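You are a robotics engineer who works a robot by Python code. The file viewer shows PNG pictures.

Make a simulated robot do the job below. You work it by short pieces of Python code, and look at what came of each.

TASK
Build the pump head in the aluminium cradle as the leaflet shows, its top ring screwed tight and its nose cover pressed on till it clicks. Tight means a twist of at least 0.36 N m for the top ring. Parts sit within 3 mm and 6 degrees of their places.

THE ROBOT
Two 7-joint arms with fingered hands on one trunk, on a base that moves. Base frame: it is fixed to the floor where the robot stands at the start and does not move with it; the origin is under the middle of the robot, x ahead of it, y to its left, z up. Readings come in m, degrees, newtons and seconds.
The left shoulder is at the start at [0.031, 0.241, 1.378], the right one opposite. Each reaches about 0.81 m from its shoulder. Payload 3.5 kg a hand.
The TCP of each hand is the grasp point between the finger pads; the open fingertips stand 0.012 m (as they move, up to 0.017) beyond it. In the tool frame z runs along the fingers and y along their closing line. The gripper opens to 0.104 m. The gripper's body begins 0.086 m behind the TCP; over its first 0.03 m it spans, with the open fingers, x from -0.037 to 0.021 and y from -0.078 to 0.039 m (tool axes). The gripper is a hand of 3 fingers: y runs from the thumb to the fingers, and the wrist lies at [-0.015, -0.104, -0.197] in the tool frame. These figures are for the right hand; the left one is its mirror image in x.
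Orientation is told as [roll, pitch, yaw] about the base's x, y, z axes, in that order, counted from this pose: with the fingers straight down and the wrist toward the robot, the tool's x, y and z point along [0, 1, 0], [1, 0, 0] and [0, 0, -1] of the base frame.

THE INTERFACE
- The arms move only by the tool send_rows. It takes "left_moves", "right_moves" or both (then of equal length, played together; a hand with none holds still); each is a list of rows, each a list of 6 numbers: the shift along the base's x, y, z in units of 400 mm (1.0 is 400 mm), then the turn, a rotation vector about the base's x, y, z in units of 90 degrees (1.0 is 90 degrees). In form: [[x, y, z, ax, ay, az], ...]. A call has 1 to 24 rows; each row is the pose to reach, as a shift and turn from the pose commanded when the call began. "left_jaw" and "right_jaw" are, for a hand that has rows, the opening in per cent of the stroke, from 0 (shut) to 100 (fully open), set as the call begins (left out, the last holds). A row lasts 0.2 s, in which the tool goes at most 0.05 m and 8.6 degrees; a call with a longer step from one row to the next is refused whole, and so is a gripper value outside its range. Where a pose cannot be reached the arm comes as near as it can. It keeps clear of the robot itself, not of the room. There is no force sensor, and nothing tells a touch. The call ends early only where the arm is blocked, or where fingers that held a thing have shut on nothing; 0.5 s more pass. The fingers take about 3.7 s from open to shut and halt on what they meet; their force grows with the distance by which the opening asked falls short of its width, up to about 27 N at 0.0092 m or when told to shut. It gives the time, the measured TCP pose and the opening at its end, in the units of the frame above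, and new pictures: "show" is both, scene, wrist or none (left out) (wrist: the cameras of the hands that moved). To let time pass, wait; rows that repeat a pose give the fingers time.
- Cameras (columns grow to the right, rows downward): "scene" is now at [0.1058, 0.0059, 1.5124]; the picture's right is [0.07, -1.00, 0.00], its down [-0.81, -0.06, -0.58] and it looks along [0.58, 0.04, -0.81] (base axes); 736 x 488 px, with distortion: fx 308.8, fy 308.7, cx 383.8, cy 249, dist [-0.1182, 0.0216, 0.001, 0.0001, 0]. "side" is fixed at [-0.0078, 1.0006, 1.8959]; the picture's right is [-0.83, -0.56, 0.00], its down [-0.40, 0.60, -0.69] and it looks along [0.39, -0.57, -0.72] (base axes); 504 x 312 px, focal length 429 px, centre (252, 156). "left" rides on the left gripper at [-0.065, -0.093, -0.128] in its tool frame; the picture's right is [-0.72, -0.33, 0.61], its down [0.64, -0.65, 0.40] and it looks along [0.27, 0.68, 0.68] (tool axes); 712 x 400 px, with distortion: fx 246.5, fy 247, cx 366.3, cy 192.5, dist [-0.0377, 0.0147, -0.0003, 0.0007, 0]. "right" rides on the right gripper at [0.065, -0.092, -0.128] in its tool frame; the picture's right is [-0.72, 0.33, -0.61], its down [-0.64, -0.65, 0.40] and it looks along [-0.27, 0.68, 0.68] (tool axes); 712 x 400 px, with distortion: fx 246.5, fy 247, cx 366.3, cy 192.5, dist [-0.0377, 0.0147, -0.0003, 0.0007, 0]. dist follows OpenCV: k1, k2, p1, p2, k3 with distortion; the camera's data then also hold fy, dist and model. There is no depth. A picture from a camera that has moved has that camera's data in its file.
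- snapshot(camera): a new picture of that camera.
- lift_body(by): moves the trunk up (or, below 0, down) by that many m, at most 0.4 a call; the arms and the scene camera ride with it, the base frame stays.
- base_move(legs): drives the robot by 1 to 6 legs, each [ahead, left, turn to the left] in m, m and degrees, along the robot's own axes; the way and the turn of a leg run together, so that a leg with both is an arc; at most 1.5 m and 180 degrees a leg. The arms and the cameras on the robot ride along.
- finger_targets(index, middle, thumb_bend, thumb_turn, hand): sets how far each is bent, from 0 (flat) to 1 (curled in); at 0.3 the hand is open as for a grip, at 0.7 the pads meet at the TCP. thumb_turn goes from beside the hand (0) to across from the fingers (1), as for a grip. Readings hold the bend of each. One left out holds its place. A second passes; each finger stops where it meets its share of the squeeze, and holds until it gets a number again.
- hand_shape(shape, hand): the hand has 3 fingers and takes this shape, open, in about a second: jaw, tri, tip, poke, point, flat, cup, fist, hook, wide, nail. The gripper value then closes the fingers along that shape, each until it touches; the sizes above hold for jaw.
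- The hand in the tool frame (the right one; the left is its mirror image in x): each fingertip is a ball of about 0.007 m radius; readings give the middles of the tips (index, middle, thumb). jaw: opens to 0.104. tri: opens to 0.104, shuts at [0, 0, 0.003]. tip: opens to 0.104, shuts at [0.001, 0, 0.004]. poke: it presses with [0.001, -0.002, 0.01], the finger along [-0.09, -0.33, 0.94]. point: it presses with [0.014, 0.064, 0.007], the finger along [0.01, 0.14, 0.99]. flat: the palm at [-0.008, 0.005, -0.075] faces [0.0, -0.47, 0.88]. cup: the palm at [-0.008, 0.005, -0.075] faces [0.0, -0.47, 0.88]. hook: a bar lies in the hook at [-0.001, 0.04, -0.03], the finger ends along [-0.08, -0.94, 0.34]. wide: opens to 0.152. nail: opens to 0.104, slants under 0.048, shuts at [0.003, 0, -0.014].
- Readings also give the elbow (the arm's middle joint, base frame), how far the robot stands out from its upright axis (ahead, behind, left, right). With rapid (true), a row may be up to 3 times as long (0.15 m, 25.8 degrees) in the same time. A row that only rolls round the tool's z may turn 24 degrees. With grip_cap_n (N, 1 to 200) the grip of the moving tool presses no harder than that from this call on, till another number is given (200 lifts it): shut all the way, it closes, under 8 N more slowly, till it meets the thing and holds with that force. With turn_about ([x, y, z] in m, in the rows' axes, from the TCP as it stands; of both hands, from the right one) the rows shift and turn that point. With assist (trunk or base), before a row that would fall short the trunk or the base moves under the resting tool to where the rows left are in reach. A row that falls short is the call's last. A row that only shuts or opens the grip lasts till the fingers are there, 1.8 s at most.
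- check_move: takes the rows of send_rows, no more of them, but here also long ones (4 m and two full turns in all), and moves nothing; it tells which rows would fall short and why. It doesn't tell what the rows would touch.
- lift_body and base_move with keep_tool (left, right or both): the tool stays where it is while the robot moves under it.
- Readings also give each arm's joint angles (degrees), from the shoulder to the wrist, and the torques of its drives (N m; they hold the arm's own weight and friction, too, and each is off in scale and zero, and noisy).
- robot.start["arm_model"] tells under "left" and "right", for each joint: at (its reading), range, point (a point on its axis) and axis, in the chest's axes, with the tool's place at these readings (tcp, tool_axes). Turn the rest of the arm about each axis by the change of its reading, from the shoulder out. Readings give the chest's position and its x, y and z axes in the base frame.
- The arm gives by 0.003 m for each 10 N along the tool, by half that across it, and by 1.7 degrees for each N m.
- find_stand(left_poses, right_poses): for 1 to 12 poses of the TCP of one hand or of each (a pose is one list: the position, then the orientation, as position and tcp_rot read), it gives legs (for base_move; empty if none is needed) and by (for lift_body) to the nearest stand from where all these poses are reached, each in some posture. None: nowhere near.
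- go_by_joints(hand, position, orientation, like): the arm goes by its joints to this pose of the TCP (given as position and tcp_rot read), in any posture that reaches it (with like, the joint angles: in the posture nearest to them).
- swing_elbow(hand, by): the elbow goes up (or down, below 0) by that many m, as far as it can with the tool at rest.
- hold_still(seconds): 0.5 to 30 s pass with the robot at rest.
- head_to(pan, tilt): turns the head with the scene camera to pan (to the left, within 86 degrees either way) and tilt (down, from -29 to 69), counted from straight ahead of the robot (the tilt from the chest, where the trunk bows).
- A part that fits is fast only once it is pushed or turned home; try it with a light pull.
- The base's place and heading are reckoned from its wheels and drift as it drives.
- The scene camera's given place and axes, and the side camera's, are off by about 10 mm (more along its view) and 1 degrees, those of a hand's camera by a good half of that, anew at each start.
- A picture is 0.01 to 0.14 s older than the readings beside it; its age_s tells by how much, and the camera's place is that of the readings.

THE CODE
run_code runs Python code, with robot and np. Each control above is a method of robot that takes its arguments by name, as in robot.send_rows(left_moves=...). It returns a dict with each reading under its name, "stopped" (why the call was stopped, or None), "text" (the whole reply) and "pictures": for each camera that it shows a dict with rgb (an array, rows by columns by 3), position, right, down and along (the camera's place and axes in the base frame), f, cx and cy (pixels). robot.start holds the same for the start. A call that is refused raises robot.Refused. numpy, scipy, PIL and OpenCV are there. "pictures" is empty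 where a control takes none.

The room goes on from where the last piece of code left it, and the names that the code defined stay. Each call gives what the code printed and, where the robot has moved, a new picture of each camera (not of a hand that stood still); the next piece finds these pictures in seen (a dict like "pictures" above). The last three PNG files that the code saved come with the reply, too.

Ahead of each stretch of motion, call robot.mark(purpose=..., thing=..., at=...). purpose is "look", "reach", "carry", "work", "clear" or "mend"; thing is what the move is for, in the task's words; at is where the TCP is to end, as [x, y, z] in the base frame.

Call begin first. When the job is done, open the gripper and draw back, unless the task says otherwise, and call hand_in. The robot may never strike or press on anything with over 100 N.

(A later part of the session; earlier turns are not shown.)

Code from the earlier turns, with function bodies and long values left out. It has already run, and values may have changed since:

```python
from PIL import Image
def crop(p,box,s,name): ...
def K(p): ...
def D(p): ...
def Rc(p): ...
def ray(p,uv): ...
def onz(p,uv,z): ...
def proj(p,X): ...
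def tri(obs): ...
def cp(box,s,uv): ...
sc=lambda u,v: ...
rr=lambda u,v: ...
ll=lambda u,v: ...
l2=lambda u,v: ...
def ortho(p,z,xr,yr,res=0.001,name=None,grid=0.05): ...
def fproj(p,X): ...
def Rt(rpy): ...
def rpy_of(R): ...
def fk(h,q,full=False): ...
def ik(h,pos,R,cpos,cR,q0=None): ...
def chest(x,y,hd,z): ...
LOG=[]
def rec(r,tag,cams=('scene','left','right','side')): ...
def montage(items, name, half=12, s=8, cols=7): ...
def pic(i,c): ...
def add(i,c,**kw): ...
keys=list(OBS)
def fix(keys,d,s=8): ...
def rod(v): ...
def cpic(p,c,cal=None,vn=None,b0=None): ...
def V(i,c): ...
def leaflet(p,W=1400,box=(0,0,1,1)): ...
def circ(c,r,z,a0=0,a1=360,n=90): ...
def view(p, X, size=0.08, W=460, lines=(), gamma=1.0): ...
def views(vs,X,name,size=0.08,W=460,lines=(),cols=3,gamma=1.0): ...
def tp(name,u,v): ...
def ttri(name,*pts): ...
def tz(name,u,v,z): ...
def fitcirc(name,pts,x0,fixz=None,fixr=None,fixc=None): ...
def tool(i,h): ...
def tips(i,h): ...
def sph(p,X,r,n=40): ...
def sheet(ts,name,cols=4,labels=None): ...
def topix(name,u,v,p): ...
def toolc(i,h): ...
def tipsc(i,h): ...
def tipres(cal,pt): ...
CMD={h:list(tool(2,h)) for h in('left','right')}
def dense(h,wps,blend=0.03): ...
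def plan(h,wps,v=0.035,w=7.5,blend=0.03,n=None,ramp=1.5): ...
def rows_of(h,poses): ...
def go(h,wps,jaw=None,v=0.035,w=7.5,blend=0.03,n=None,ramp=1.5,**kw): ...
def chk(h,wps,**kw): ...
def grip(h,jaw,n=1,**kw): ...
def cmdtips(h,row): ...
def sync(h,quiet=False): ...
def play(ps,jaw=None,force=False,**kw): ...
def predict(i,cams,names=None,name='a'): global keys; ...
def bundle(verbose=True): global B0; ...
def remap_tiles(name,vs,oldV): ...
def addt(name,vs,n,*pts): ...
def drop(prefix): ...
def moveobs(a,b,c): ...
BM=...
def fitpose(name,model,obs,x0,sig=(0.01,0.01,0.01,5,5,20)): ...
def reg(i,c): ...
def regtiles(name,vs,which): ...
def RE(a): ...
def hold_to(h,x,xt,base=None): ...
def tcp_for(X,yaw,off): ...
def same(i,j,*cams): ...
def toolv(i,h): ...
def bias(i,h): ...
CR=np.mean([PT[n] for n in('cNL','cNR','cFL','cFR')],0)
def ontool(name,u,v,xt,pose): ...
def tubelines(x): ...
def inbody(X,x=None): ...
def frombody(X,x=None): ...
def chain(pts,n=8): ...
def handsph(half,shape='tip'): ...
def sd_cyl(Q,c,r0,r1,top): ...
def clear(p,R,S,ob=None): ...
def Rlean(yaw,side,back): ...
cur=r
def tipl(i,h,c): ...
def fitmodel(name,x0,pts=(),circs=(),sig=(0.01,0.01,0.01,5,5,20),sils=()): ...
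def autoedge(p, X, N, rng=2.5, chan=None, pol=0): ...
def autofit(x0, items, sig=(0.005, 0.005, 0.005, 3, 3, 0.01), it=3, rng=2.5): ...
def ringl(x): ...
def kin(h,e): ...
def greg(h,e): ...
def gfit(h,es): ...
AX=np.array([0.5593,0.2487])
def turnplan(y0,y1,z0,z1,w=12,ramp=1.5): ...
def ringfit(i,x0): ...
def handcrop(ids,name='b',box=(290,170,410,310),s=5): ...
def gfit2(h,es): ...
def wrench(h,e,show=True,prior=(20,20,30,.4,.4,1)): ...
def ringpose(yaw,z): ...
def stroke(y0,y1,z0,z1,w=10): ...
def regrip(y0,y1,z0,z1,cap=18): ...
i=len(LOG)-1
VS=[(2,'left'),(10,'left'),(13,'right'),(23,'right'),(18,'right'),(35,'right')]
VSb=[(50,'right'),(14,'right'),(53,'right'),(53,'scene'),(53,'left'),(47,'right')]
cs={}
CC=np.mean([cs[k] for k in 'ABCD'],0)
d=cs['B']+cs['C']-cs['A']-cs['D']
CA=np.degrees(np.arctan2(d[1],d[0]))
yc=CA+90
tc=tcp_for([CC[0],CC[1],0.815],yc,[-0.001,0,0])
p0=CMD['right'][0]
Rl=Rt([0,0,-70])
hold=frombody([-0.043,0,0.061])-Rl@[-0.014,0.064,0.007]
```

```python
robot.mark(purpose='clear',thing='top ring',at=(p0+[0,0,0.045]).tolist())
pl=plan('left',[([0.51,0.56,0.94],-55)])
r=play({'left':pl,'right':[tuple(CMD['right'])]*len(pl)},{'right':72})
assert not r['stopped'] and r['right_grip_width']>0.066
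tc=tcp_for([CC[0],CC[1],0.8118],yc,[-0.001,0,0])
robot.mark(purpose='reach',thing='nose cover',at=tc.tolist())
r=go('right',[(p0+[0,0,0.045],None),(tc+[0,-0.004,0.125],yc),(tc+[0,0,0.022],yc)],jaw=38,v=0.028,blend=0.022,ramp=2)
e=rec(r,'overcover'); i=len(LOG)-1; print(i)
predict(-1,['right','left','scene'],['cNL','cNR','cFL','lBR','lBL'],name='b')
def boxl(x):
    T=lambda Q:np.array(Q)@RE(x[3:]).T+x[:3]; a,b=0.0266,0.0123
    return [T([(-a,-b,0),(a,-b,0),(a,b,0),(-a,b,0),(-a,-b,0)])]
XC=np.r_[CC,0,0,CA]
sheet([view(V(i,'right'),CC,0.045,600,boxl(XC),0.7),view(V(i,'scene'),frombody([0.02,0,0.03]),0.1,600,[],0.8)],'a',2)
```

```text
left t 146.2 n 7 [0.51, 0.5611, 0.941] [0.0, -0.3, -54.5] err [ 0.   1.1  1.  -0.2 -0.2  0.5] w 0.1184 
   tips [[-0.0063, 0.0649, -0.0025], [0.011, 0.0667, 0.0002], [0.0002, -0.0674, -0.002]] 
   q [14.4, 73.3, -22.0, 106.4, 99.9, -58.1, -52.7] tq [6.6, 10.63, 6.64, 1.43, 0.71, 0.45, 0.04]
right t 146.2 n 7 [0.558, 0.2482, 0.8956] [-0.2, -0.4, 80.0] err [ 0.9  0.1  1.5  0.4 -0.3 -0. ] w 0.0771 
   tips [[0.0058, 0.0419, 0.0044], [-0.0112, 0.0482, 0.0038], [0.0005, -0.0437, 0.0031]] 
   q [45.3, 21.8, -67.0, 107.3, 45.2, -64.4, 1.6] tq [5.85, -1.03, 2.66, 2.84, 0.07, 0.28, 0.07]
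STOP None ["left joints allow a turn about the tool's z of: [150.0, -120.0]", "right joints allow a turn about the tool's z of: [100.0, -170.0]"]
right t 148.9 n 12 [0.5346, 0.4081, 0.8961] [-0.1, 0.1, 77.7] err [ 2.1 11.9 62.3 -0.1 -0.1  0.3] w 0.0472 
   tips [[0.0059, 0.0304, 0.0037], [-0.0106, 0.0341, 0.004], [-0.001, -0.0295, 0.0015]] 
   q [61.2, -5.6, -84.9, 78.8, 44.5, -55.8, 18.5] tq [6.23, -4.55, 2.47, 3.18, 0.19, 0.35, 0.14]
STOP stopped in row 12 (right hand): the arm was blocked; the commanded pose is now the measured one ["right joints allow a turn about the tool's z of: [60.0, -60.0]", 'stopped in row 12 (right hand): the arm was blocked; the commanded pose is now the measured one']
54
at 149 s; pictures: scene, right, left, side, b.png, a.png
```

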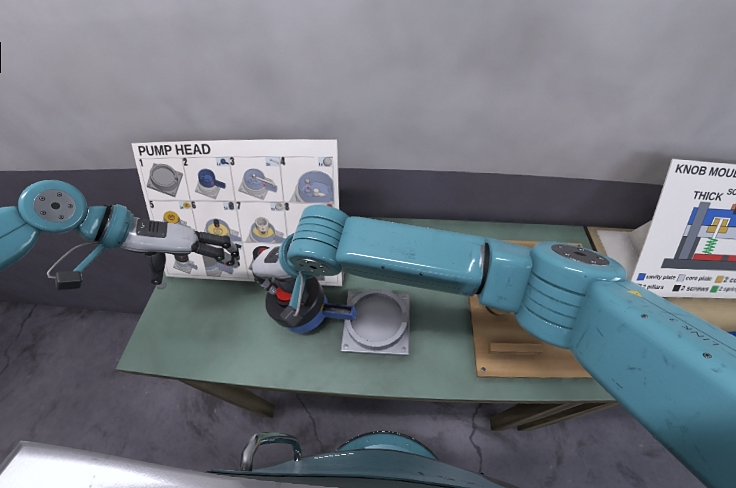

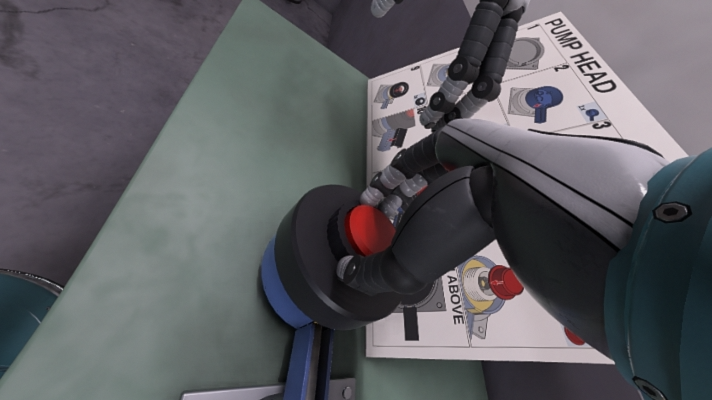

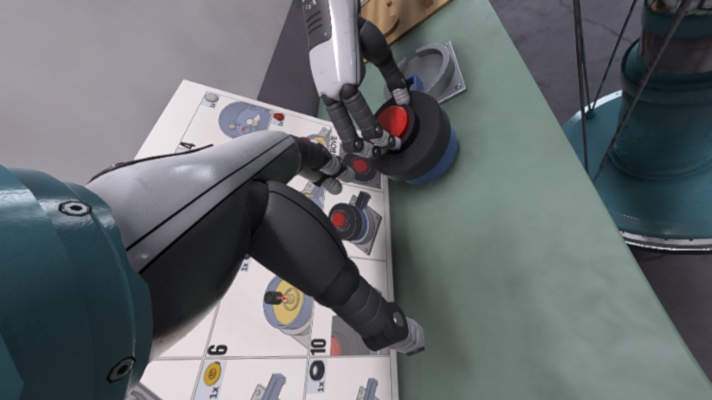

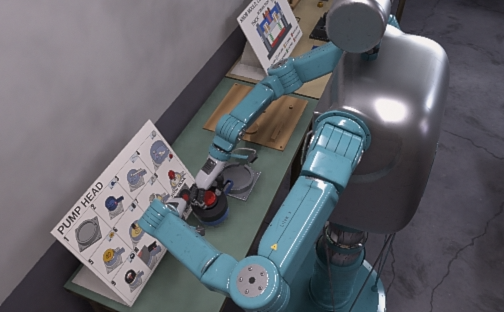

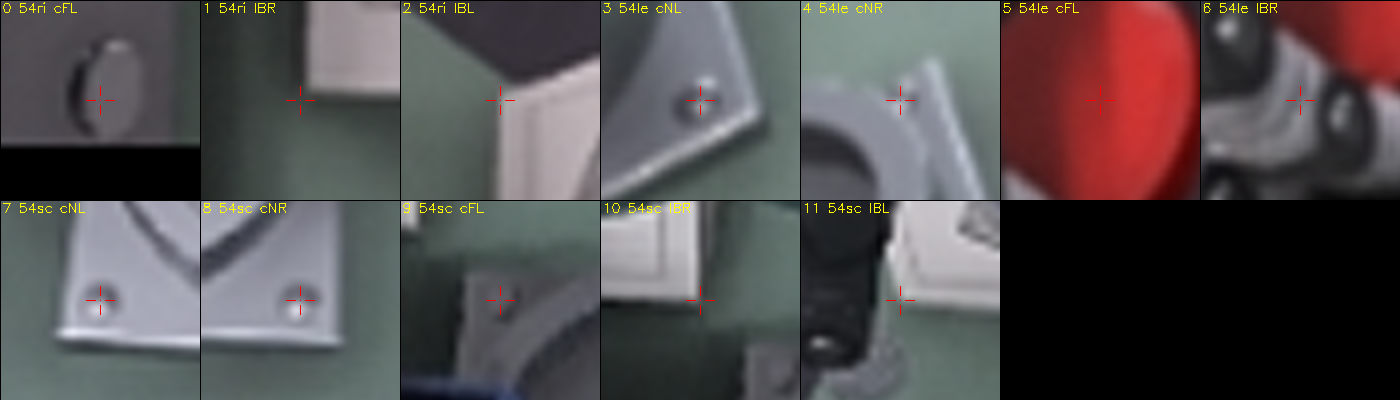

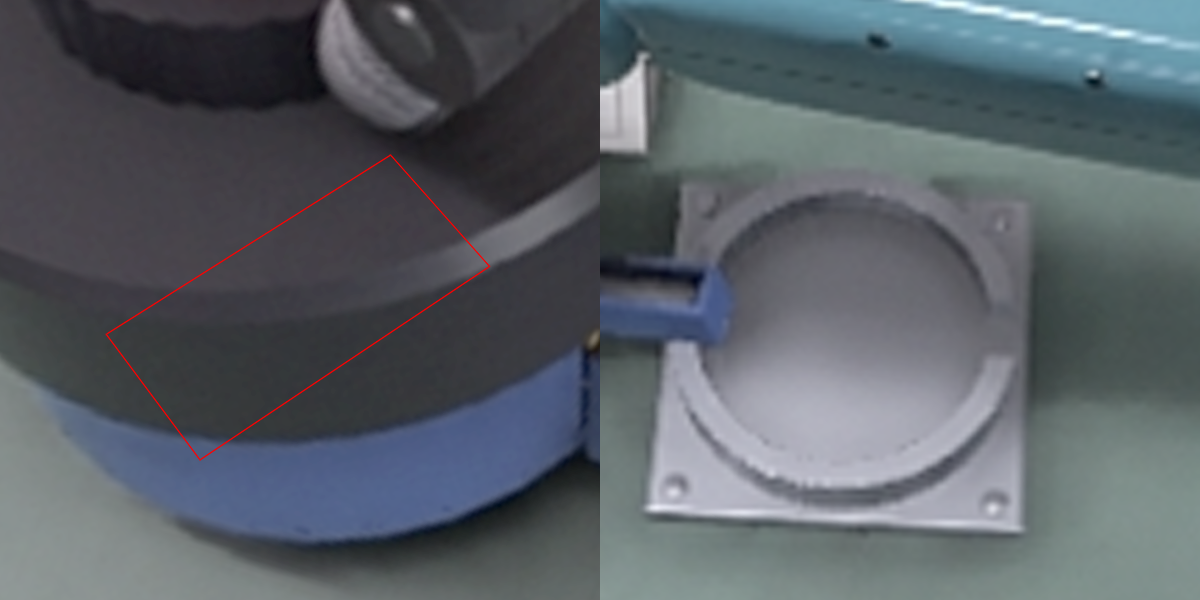

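```python
print(cur['text'][-900:]); wrench('right',cur)
fix(keys,{0:(8,-10),1:(7,-7),2:(0,-7),3:(0,0),4:None,5:None,6:None,7:(-1,1),8:(0,2),9:(-2,0),10:(0,0),11:None})
for c in('right','left','scene'): reg(54,c)
VS=[(54,'right'),(54,'left'),(54,'scene'),(54,'side')]; same(54,2,'side')
views(VS,[0.54,0.365,0.85],'a',0.095,W=700,cols=2,gamma=0.65)
handcrop([52,54],'c')
```

```text
left_elbow: [0.1837, 0.6855, 1.175]
right_position: [0.5346, 0.4081, 0.8961]
right_tcp_rot: [-0.1, 0.1, 77.7]
right_grip_width: 0.0472
right_shape: jaw
right_bend: [0.52, 0.49, 0.52, 1.0]
right_fingertips: [[0.0059, 0.0304, 0.0037], [-0.0106, 0.0341, 0.004], [-0.001, -0.0295, 0.0015]]
right_joint angles: [61.2, -5.6, -84.9, 78.8, 44.5, -55.8, 18.5]
right_joint torques: [6.23, -4.55, 2.47, 3.18, 0.19, 0.35, 0.14]
right_elbow: [0.5167, 0.0265, 1.1044]
right joints allow a turn about the tool's z of: [60.0, -60.0]
trunk travel left (down, up): [-0.364, 0.39]
robot x, y, heading: [0.1868, 0.1514, 10.3]
stands out: [0.441, 0.24, 0.596, 0.298]
chest position: [0.2201, 0.1547, 1.2693]
chest axes: [[0.9804, 0.1787, -0.083], [-0.1793, 0.9838, 0.0], [0.0817, 0.0149, 0.9965]]
head pan, tilt: [4.2, 54.3]
stopped in row 12 (right hand): the arm was blocked; the commanded pose is now the measured one
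hand exerts F [-2.4 -0.6 -4.9] M [ 0.22 -0.2  -0.13] +- [0.79 1.42 0.79 0.25 0.17 0.11] res [-2.34  0.48 -1.95 -0.22  0.33 -0.36  0.04]
reg 54 right [-0.2 -0.4 -0.5] [-0.1 -0.   0.1] [-0.   0.1 -0.1 -0.2  0.1  0.1]
reg 54 left [0. 0. 0.] [0. 0. 0.] [0. 0.]
reg 54 scene [ 0.2  0.  -0.2] [ 0.01  0.01 -0.02] [ 0.  -0.  -0.1 -0.1  0.2  0.1 -0.1  0.1]
at 149 s; pictures: a.png, c.png
```

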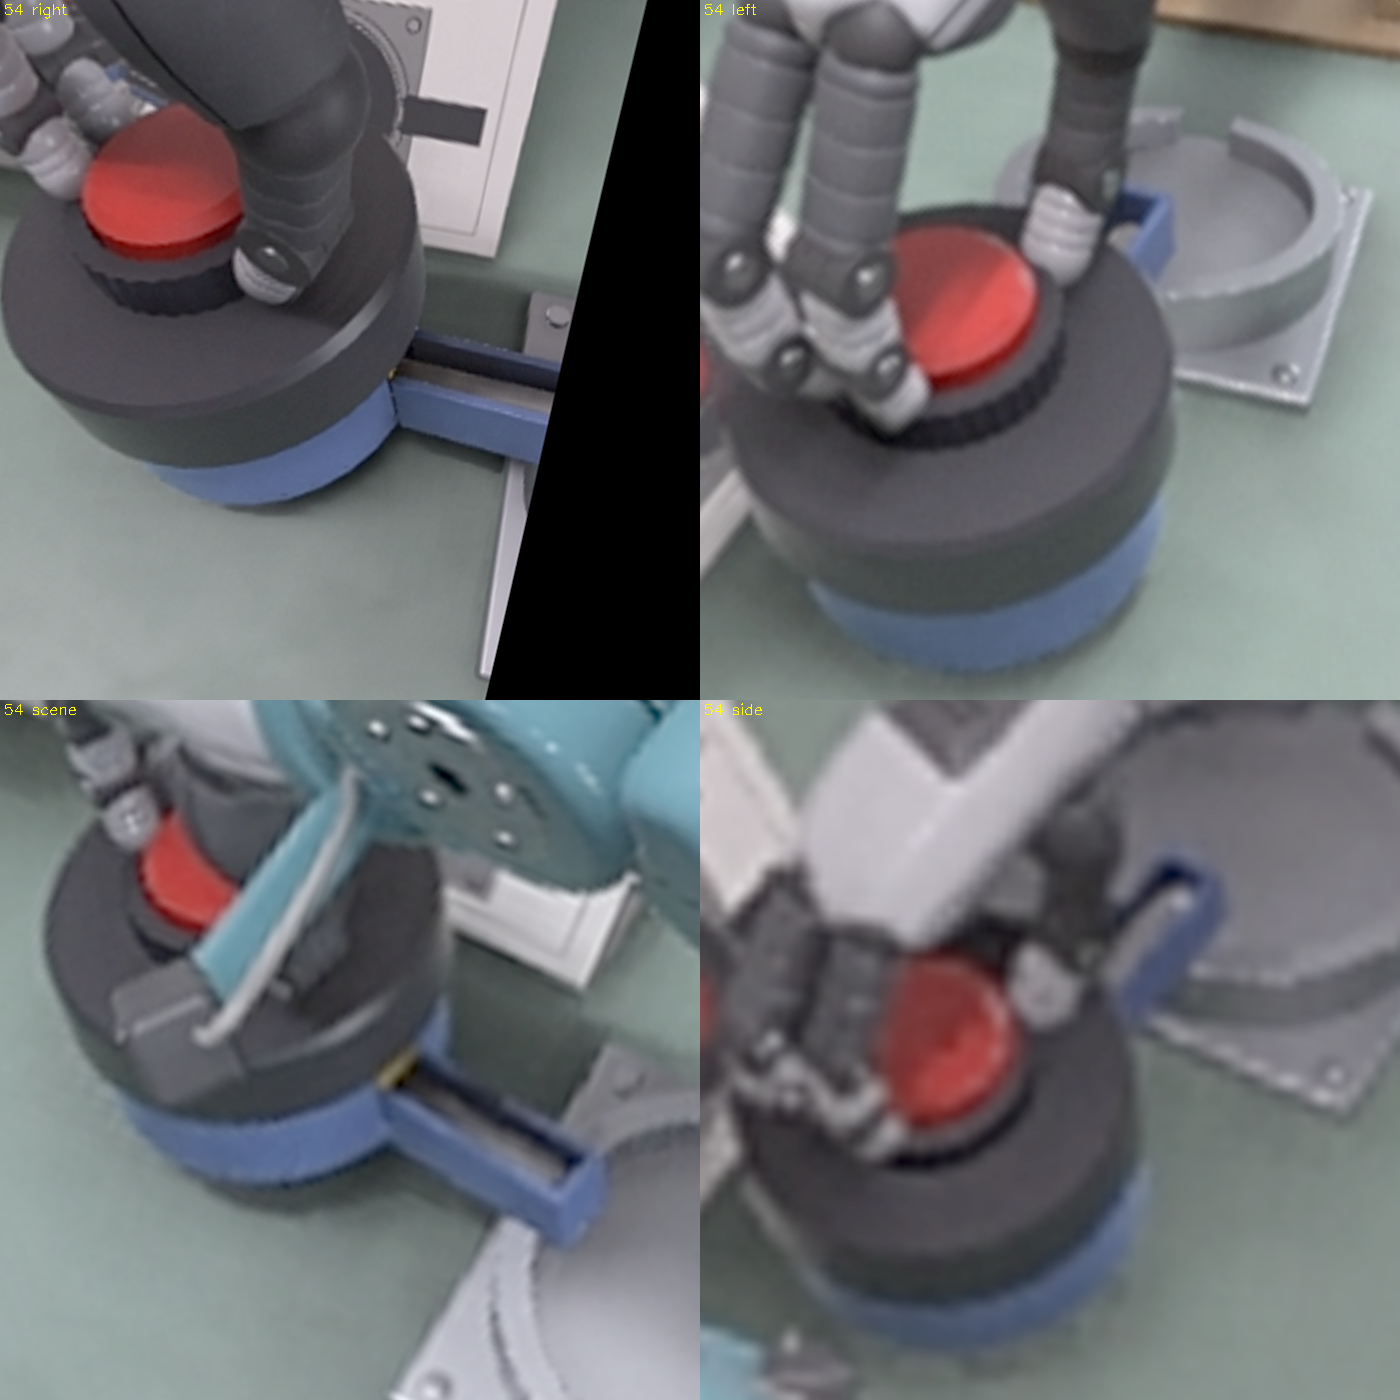

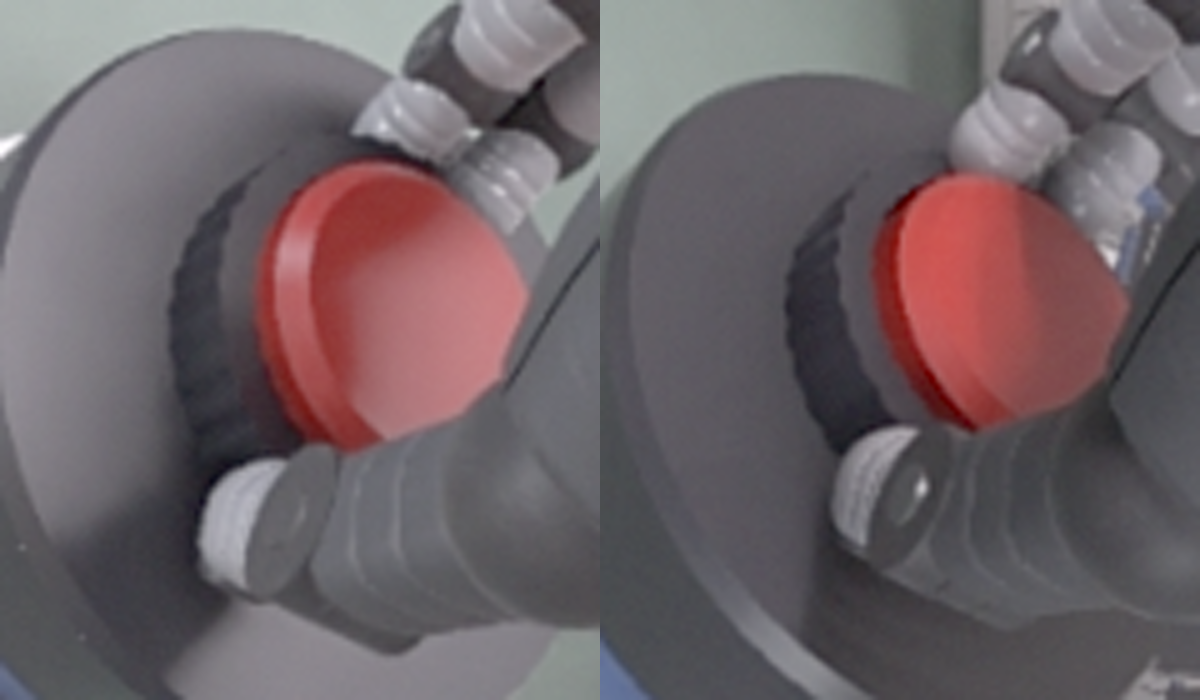

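```python
W0=0.0318  # ring bottom above body bottom
def pumpl(x):
    T=lambda Q:np.array(Q)@RE(x[3:]).T+x[:3]
    return [T(circ((0,0),0.023,0.0796,n=40)),T(circ((0,0),0.054,W0+0.0242,n=60)),T(circ((0,0),0.0537,W0,n=60)),T(circ((0,0),0.0498,0,n=60)),T([(0.05,-0.009,0.023),(0.1105,-0.009,0.023),(0.1105,0.009,0.023),(0.05,0.009,0.023)]),T([(0.05,-0.009,0),(0.1105,-0.009,0),(0.1105,-0.009,0.023)])]
xp_,e_=fitmodel('a',[0.535,0.39,0.818,0,-12,-82],pts=[(BM['nn'],[(1176,196),(563,1203)]),(BM['nf'],[(598,1148)]),(BM['nb'],[(572,1245)]),((0.049,-0.009,0),[(395,424),(387,1143)])],
 circs=[(0.0498,0,[(250,506),(165,480),(340,478),(970,668),(840,622),(1110,612),(270,1187),(160,1150)]),(0.0537,W0,[(200,468),(100,445),(330,435),(960,612),(840,588),(1100,570),(240,1123)]),(0.054,W0+0.0242,[(1,295),(418,255),(1174,370),(43,935),(441,910)]),(0.023,0.0796,[(81,197),(165,247),(1037,293),(960,366)])],sig=(.02,.02,.02,10,10,10));print(xp_,e_)
p,R=toolv(54,'right'); Tb=inbody(p+np.array(cur['right_fingertips'])@R.T,xp_); print(Tb,np.hypot(Tb[:,0],Tb[:,1]),'collar top',W0+0.0414,'plate',W0+0.0295)
print('low edge',frombody([-0.05,0,0],xp_),'spout',frombody([0.099,0,-0.009],xp_),np.linalg.norm(frombody([0.099,0,-0.009],xp_)[:2]-CR[:2]),'cover corners',inbody(np.array([cs[k] for k in 'ABCD']),xp_))
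views(VS,[0.54,0.365,0.85],'c',0.095,W=700,cols=2,gamma=0.65,lines=pumpl(xp_))
```

```text
[  0.5419   0.3965   0.8178  -1.2321  -9.8422 -86.3522] [ 0.1 -1.5  0.2  0.1  0.4 -0.8  2.3 -0.8 -1.   0.7  0.2 -0.4 -0.5  1.2 -1.9  1.4  0.6 -1.1  0.6 -0.5 -0.1  0.6 -0.2 -0.3  0.4  0.7 -0.8 -0.4  0.1 -0.1  1.7
 -0.3  0.7 -0.8 -1.4 -0.6  0.3  0.9  0.2 -1.5  1.2 -0.2]
[[-0.028  -0.0051  0.0794]
 [-0.027   0.0118  0.0793]
 [ 0.031  -0.0149  0.0711]] [0.0284 0.0295 0.0344] collar top 0.0732 plate 0.0613
low edge [0.5388 0.4456 0.8092] spout [0.548  0.2976 0.8258] 0.048786541725034833 cover corners [[-0.0199 -0.0305 -0.0034]
 [-0.0054  0.0209 -0.005 ]
 [ 0.0182  0.0134 -0.0078]
 [ 0.0031 -0.0372 -0.0076]]
at 149 s; pictures: c.png
```

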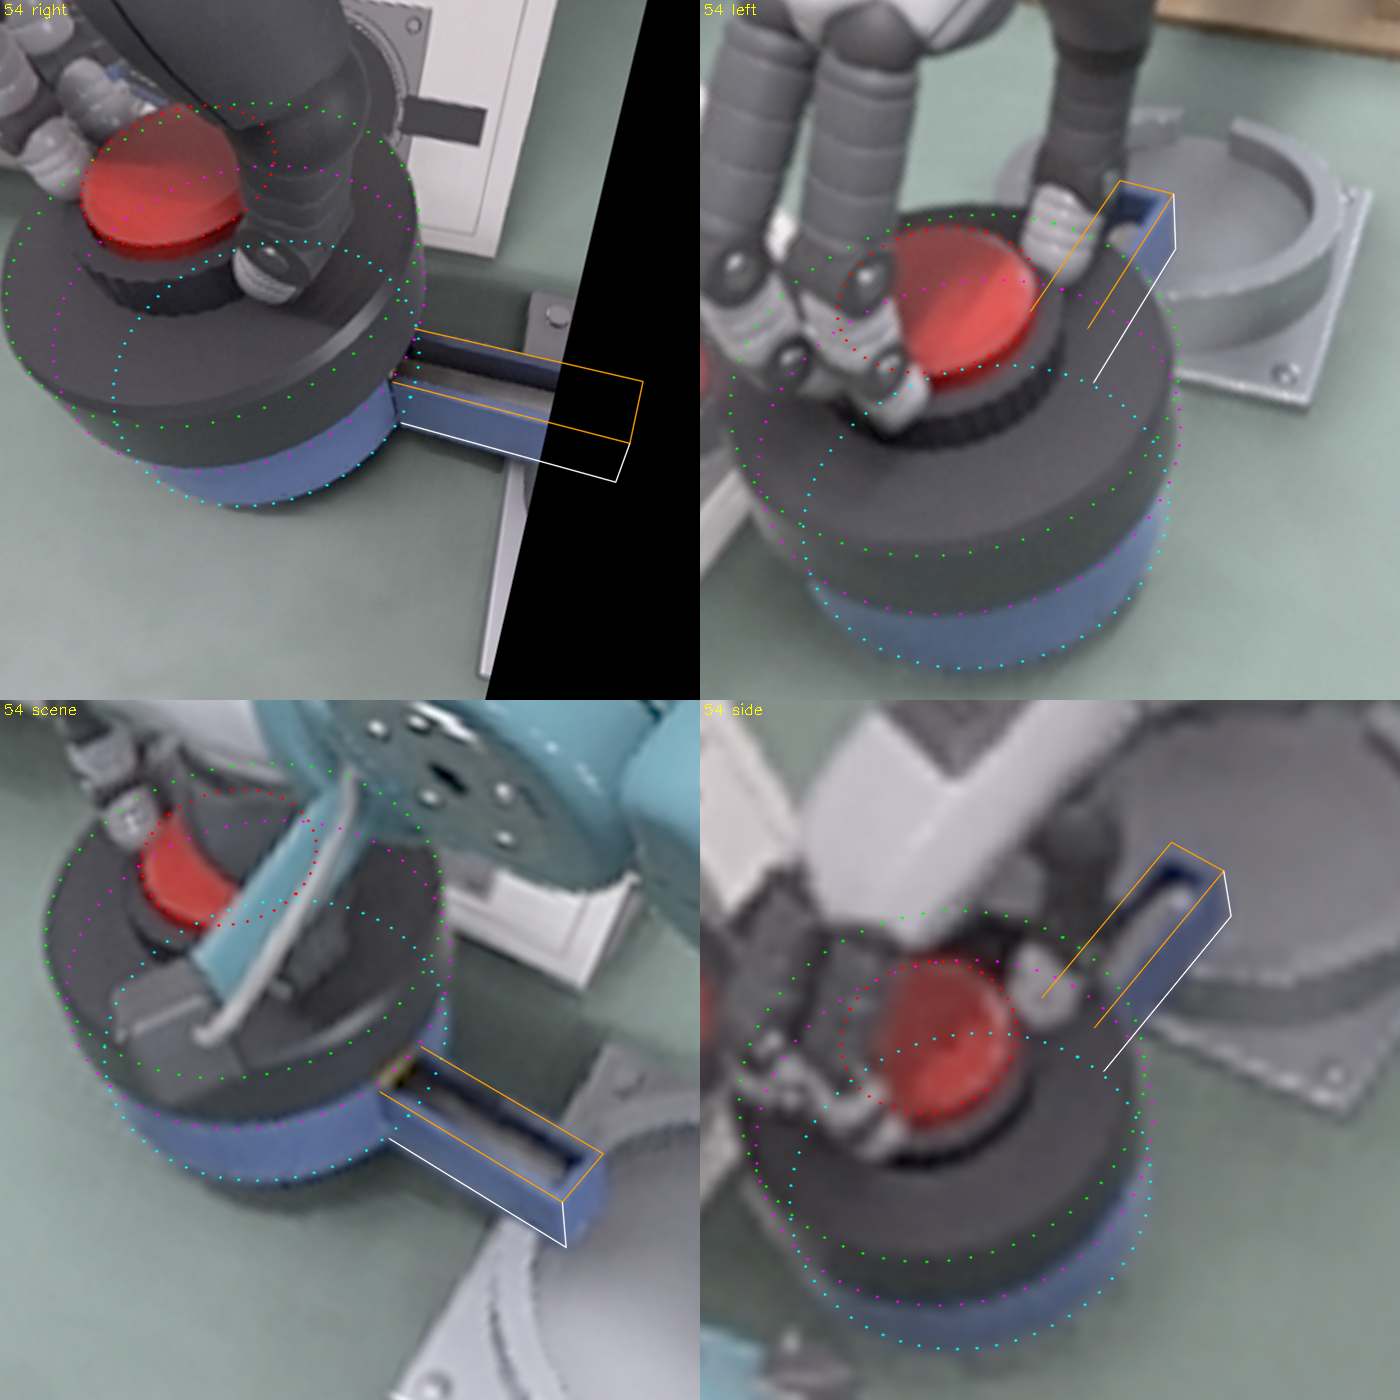

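```python
CMD['right'][1]=Rt([-0.1,0.1,77.7]); sync('right'); bias(54,'right')
p0=CMD['right'][0]
robot.mark(purpose='mend',thing='pump head',at=(p0+[0,0,0.002]).tolist())
r=go('right',[(p0+[0,0,0.0015],None)],n=1); wrench('right',r)
r=grip('right',72); wrench('right',r)
e=rec(r,'pumpfree'); same(55,54,'scene','left','side')
predict(-1,['right'],['cFL','lBR','lBL'],name='b')
VS=[(55,'right'),(55,'left'),(55,'scene'),(55,'side')]
views(VS,[0.54,0.365,0.85],'a',0.095,W=700,cols=2,gamma=0.65,lines=pumpl(xp_))
```

```text
sync right [-0.6 -0.6 -3.8] [0.534  0.4075 0.8923]
seen-cmd right [ 1.15 -1.16  2.68  0.18 -0.05 -0.14]
right t 149.5 n 1 [0.5329, 0.4076, 0.8971] [-0.3, -0.1, 77.7] err [-1.1  0.1  3.3  0.2 -0.2 -0. ] w 0.0462 
   tips [[0.0059, 0.0304, 0.0037], [-0.0106, 0.0341, 0.004], [-0.0011, -0.027, 0.0031]] 
   q [60.9, -5.3, -84.9, 79.3, 44.1, -55.5, 18.8] tq [6.67, -4.25, 3.22, 3.03, 0.03, 0.64, 0.07]
STOP None ["right joints allow a turn about the tool's z of: [60.0, -60.0]"]
hand exerts F [-0.2 -0.1 -3.8] M [0.33 0.12 0.14] +- [0.79 1.42 0.79 0.25 0.17 0.11] res [-1.65  0.71 -1.03 -0.41  0.2  -0.05 -0.03]
right t 151.9 n 1 [0.5343, 0.4085, 0.8978] [-0.2, 0.0, 77.7] err [ 0.3  1.   4.   0.1 -0.1  0. ] w 0.0767 
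   tips [[0.0049, 0.043, 0.004], [-0.0107, 0.0451, 0.0038], [-0.0006, -0.0494, 0.0021]] 
   q [61.1, -5.5, -84.9, 79.0, 44.4, -55.7, 18.6] tq [6.69, -3.78, 2.5, 2.2, 0.17, 0.13, 0.03]
STOP None ["right joints allow a turn about the tool's z of: [60.0, -60.0]"]
hand exerts F [ 0.3  0.5 -5.4] M [-0.2   0.27  0.19] +- [0.79 1.42 0.79 0.25 0.17 0.11] res [-1.64  1.06 -1.92 -1.3   0.32 -0.61 -0.07]
at 152 s; pictures: scene, right, side, b.png, a.png
```

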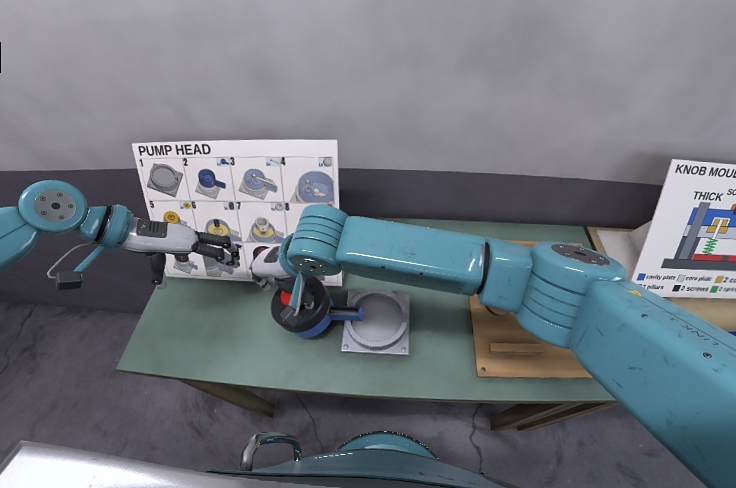

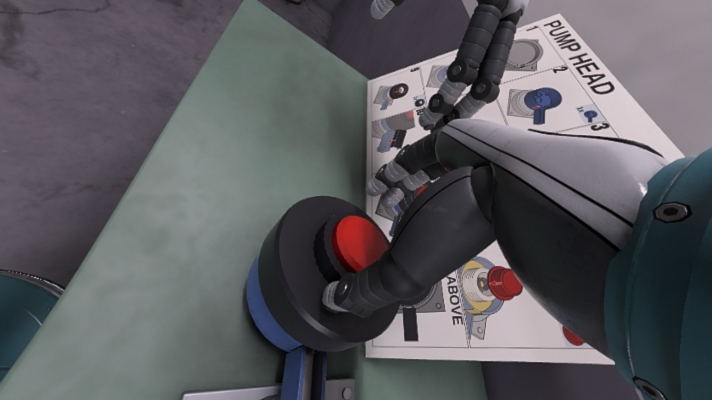

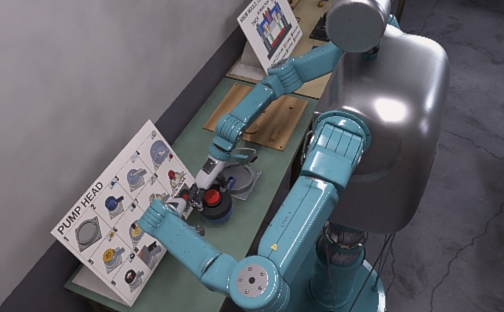

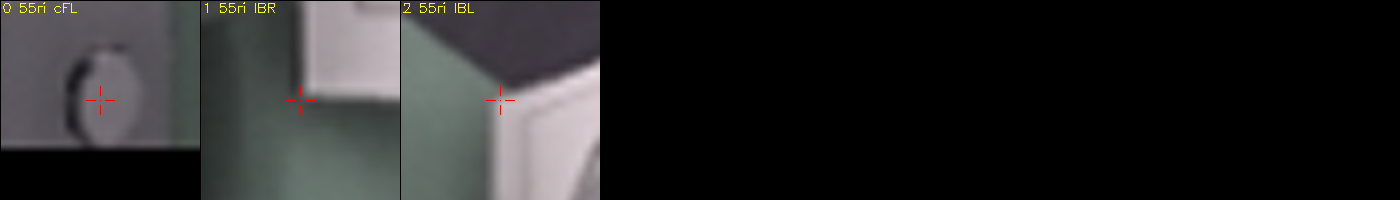

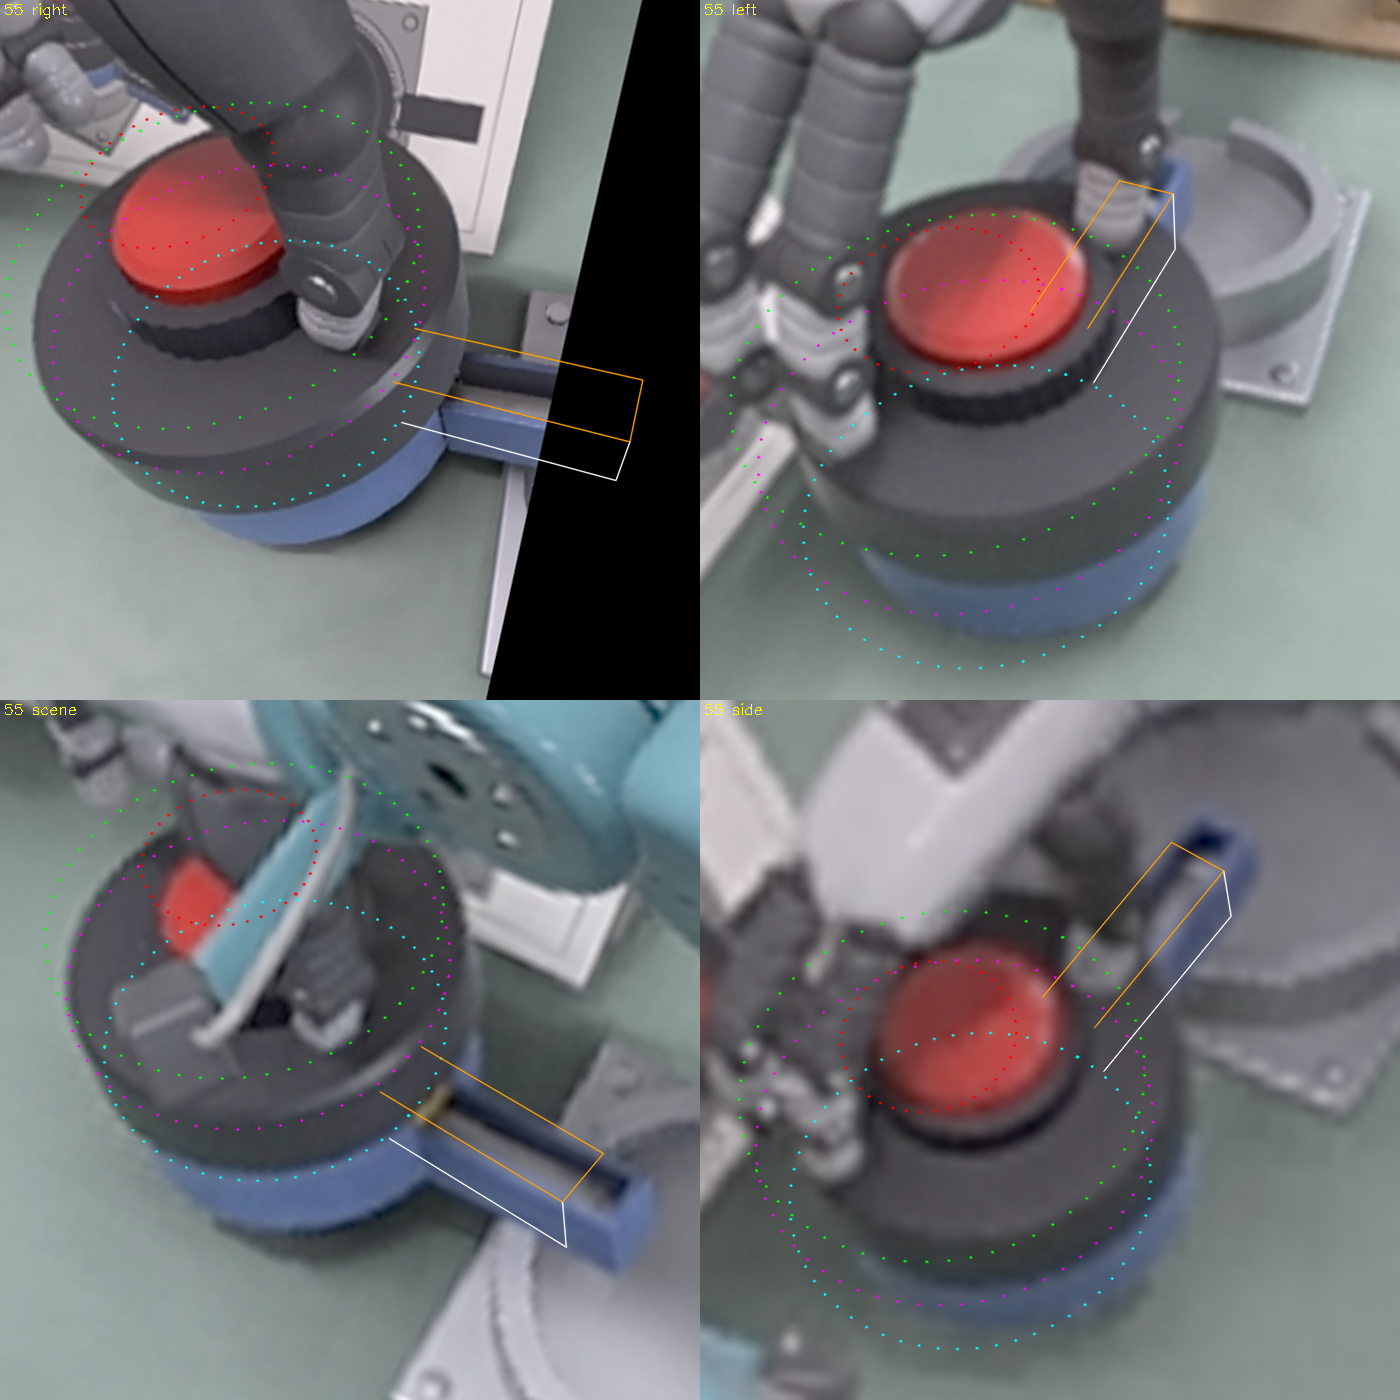

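```python
import inspect
fix(keys,{0:(4,-3),1:(4,-2),2:(-6,-5)})
regtiles('a',VS,[(55,'right')])
x55,res=fitmodel('a',[0.536,0.384,0.8178,-1.2,-9.8,-86.4],
  pts=[(BM['nn'],[(618,1228)]),(BM['nf'],[(648,1178)]),(BM['nb'],[(620,1272)]),((0.049,-0.009,0),[(446,447),(425,1170)])],
  circs=[(0.0498,0,[(290,545),(205,518),(390,512),(1020,635),(890,590),(310,1228)]),(0.0537,W0,[(240,513),(130,488),(1010,584),(280,1170)]),(0.054,W0+0.0242,[(32,335),(460,265),(1221,345),(64,990)]),(0.023,0.0796,[(111,240),(195,291),(886,290),(1088,275),(990,358)])])
print(x55,res)
bias(55,'right')
views(VS,frombody((0.02,0,0.03),x55),'a',size=0.11,W=700,cols=2,lines=pumpl(x55))
views(VS,frombody((0.02,0,0.03),x55),'b',size=0.11,W=700,cols=2)
```

```text
reg 55 right [ 0.1  0.  -0.4] [-0.07  0.08  0.17] [-0.   0.1 -0.1 -0.1  0.2  0.1]
[  0.537    0.3807   0.8176  -1.5481 -12.1324 -82.7066] [-0.  -1.8  0.6 -0.4  0.5  1.2 -0.9  1.7 -0.7 -1.2  2.2 -0.3 -0.9  1.   0.6  0.4  1.2  0.1  1.1 -2.  -0.5 -0.9 -1.1  0.9 -0.3 -1.1 -0.4 -0.5 -0.3  0.7 -0.1
  0.2 -0.7 -0.1]
seen-cmd right [ 0.7  -0.71  2.41  0.18 -0.   -0.16]
at 152 s; pictures: a.png, b.png
```

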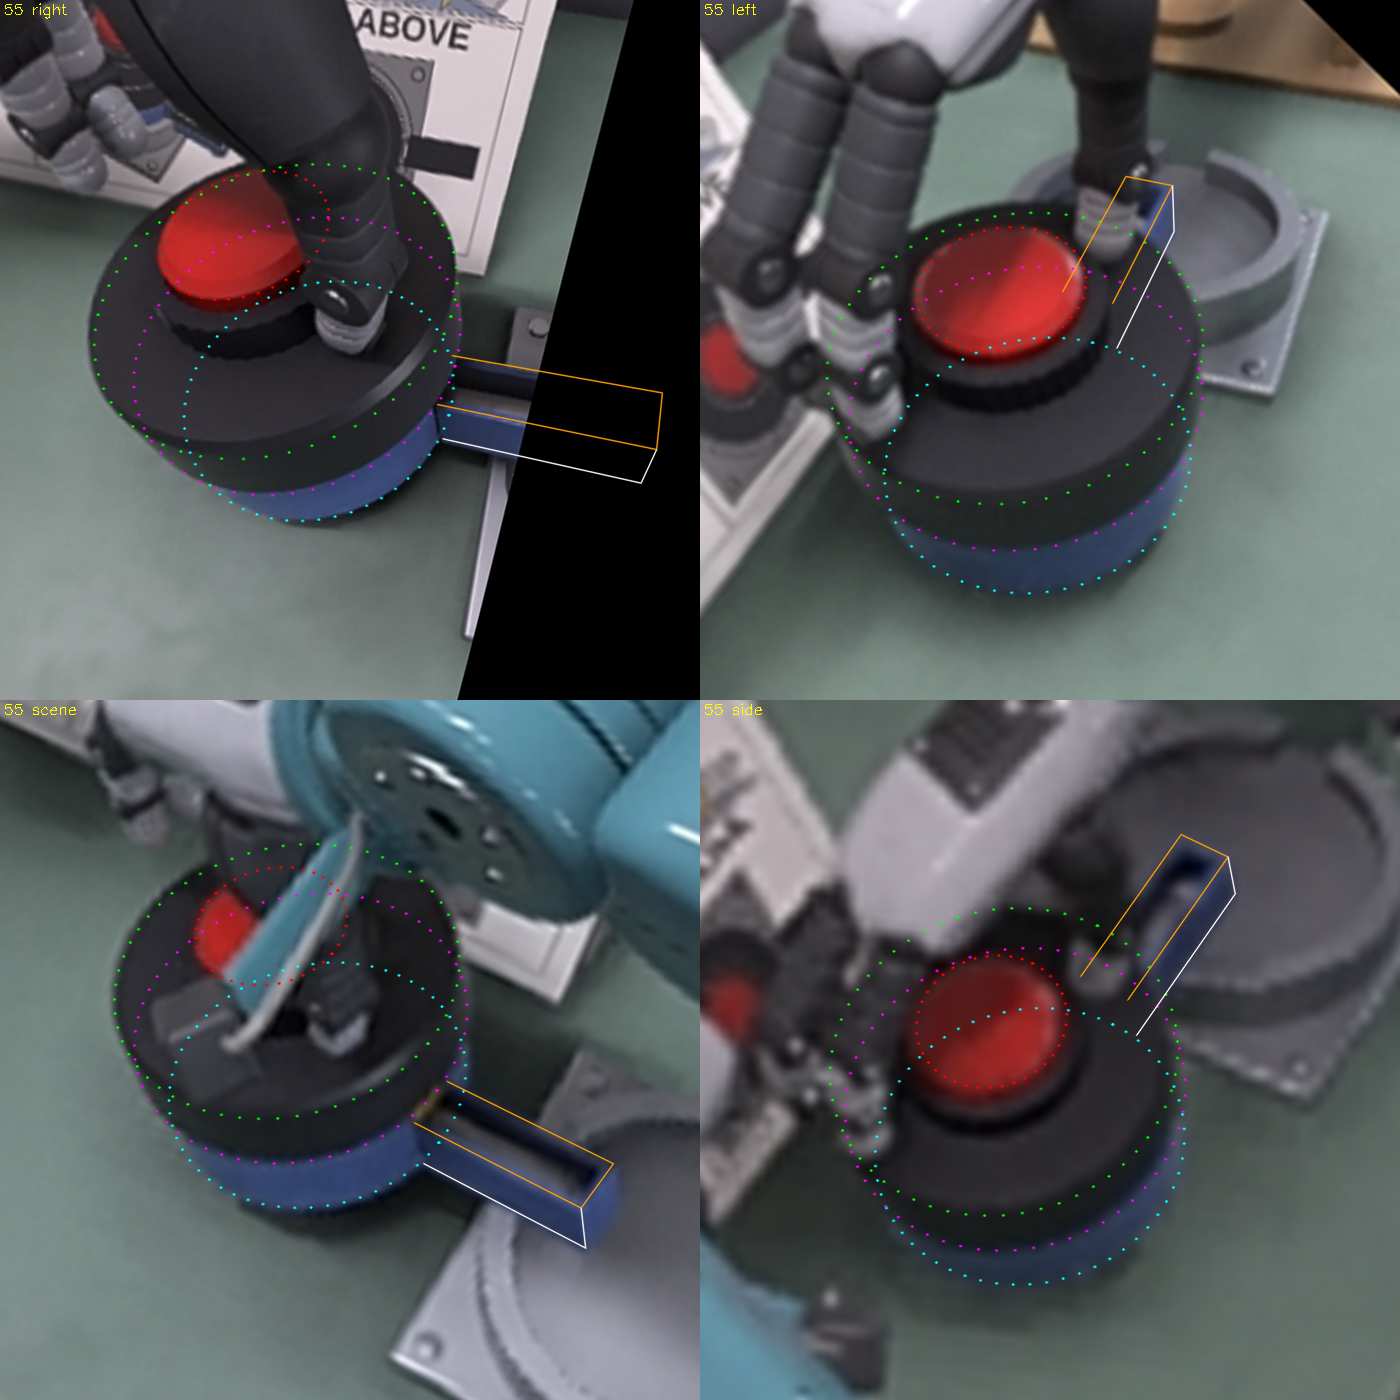

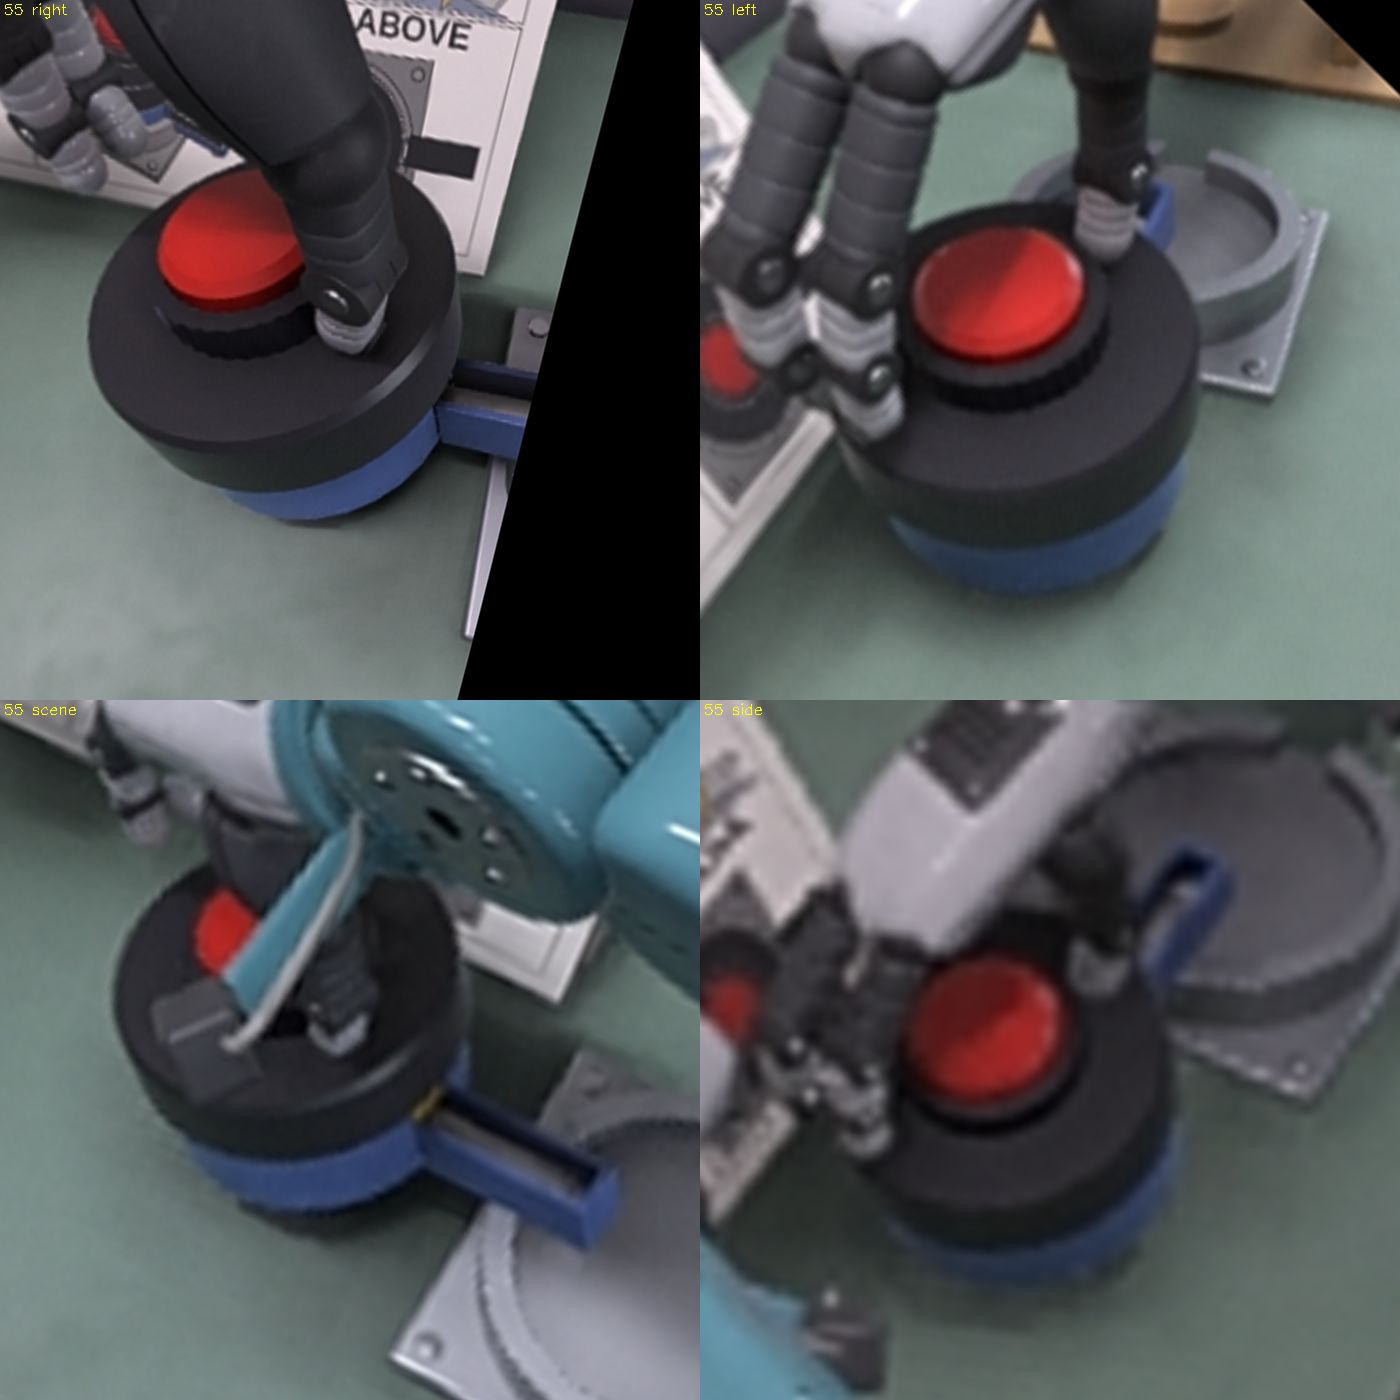

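```python
p55,R55=toolv(55,'right')
print('tips in body',inbody(np.array(cur['right_fingertips'])@R55.T+p55,x55))
def collar_pose(x,relyaw,w=0.073):
    R=RE(x[3:])@Rt([0,0,relyaw])
    return frombody((0,0,w),x)-R@np.array([-0.0017,0.001,0]),R
for rel in (160,150,140):
    pg,Rg=collar_pose(x55,rel)
    ps,Rs=collar_pose(np.array([0.560,0.250,0.8205,0,0,-78.8]),rel)
    print(rel,pg,rpy_of(Rg),ps,rpy_of(Rs))
    chk('right',[(pg+[0,0.005,0.012],None),(pg,Rg),(pg+[0,0,0.035],Rs),(ps+[0,0,0.03],Rs),(ps,Rs)])
```

```text
tips in body [[-0.0511  0.0086  0.0877]
 [-0.0478  0.024   0.0876]
 [ 0.0362 -0.017   0.0701]]
160 [0.5351 0.3956 0.889 ] [-2.757  11.9191 76.841 ] [0.5582 0.2493 0.8935] [ 0.   0.  81.2]
10 every row is in reach
right fingertips at the last pose, as now bent (base frame): [[0.559, 0.293, 0.89], [0.576, 0.291, 0.89], [0.551, 0.203, 0.89]]
150 [0.5351 0.3959 0.889 ] [-4.8084 11.2575 66.6547] [0.5581 0.2496 0.8935] [ 0.   0.  71.2]
11 every row is in reach
right fingertips at the last pose, as now bent (base frame): [[0.566, 0.293, 0.89], [0.583, 0.288, 0.89], [0.543, 0.205, 0.89]]
140 [0.535  0.3963 0.8889] [-6.7032 10.252  56.5269] [0.558  0.2499 0.8935] [ 0.   0.  61.2]
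12 every row is in reach
right fingertips at the last pose, as now bent (base frame): [[0.574, 0.291, 0.89], [0.589, 0.283, 0.89], [0.536, 0.209, 0.89]]
at 152 s; pictures: scene, side
```

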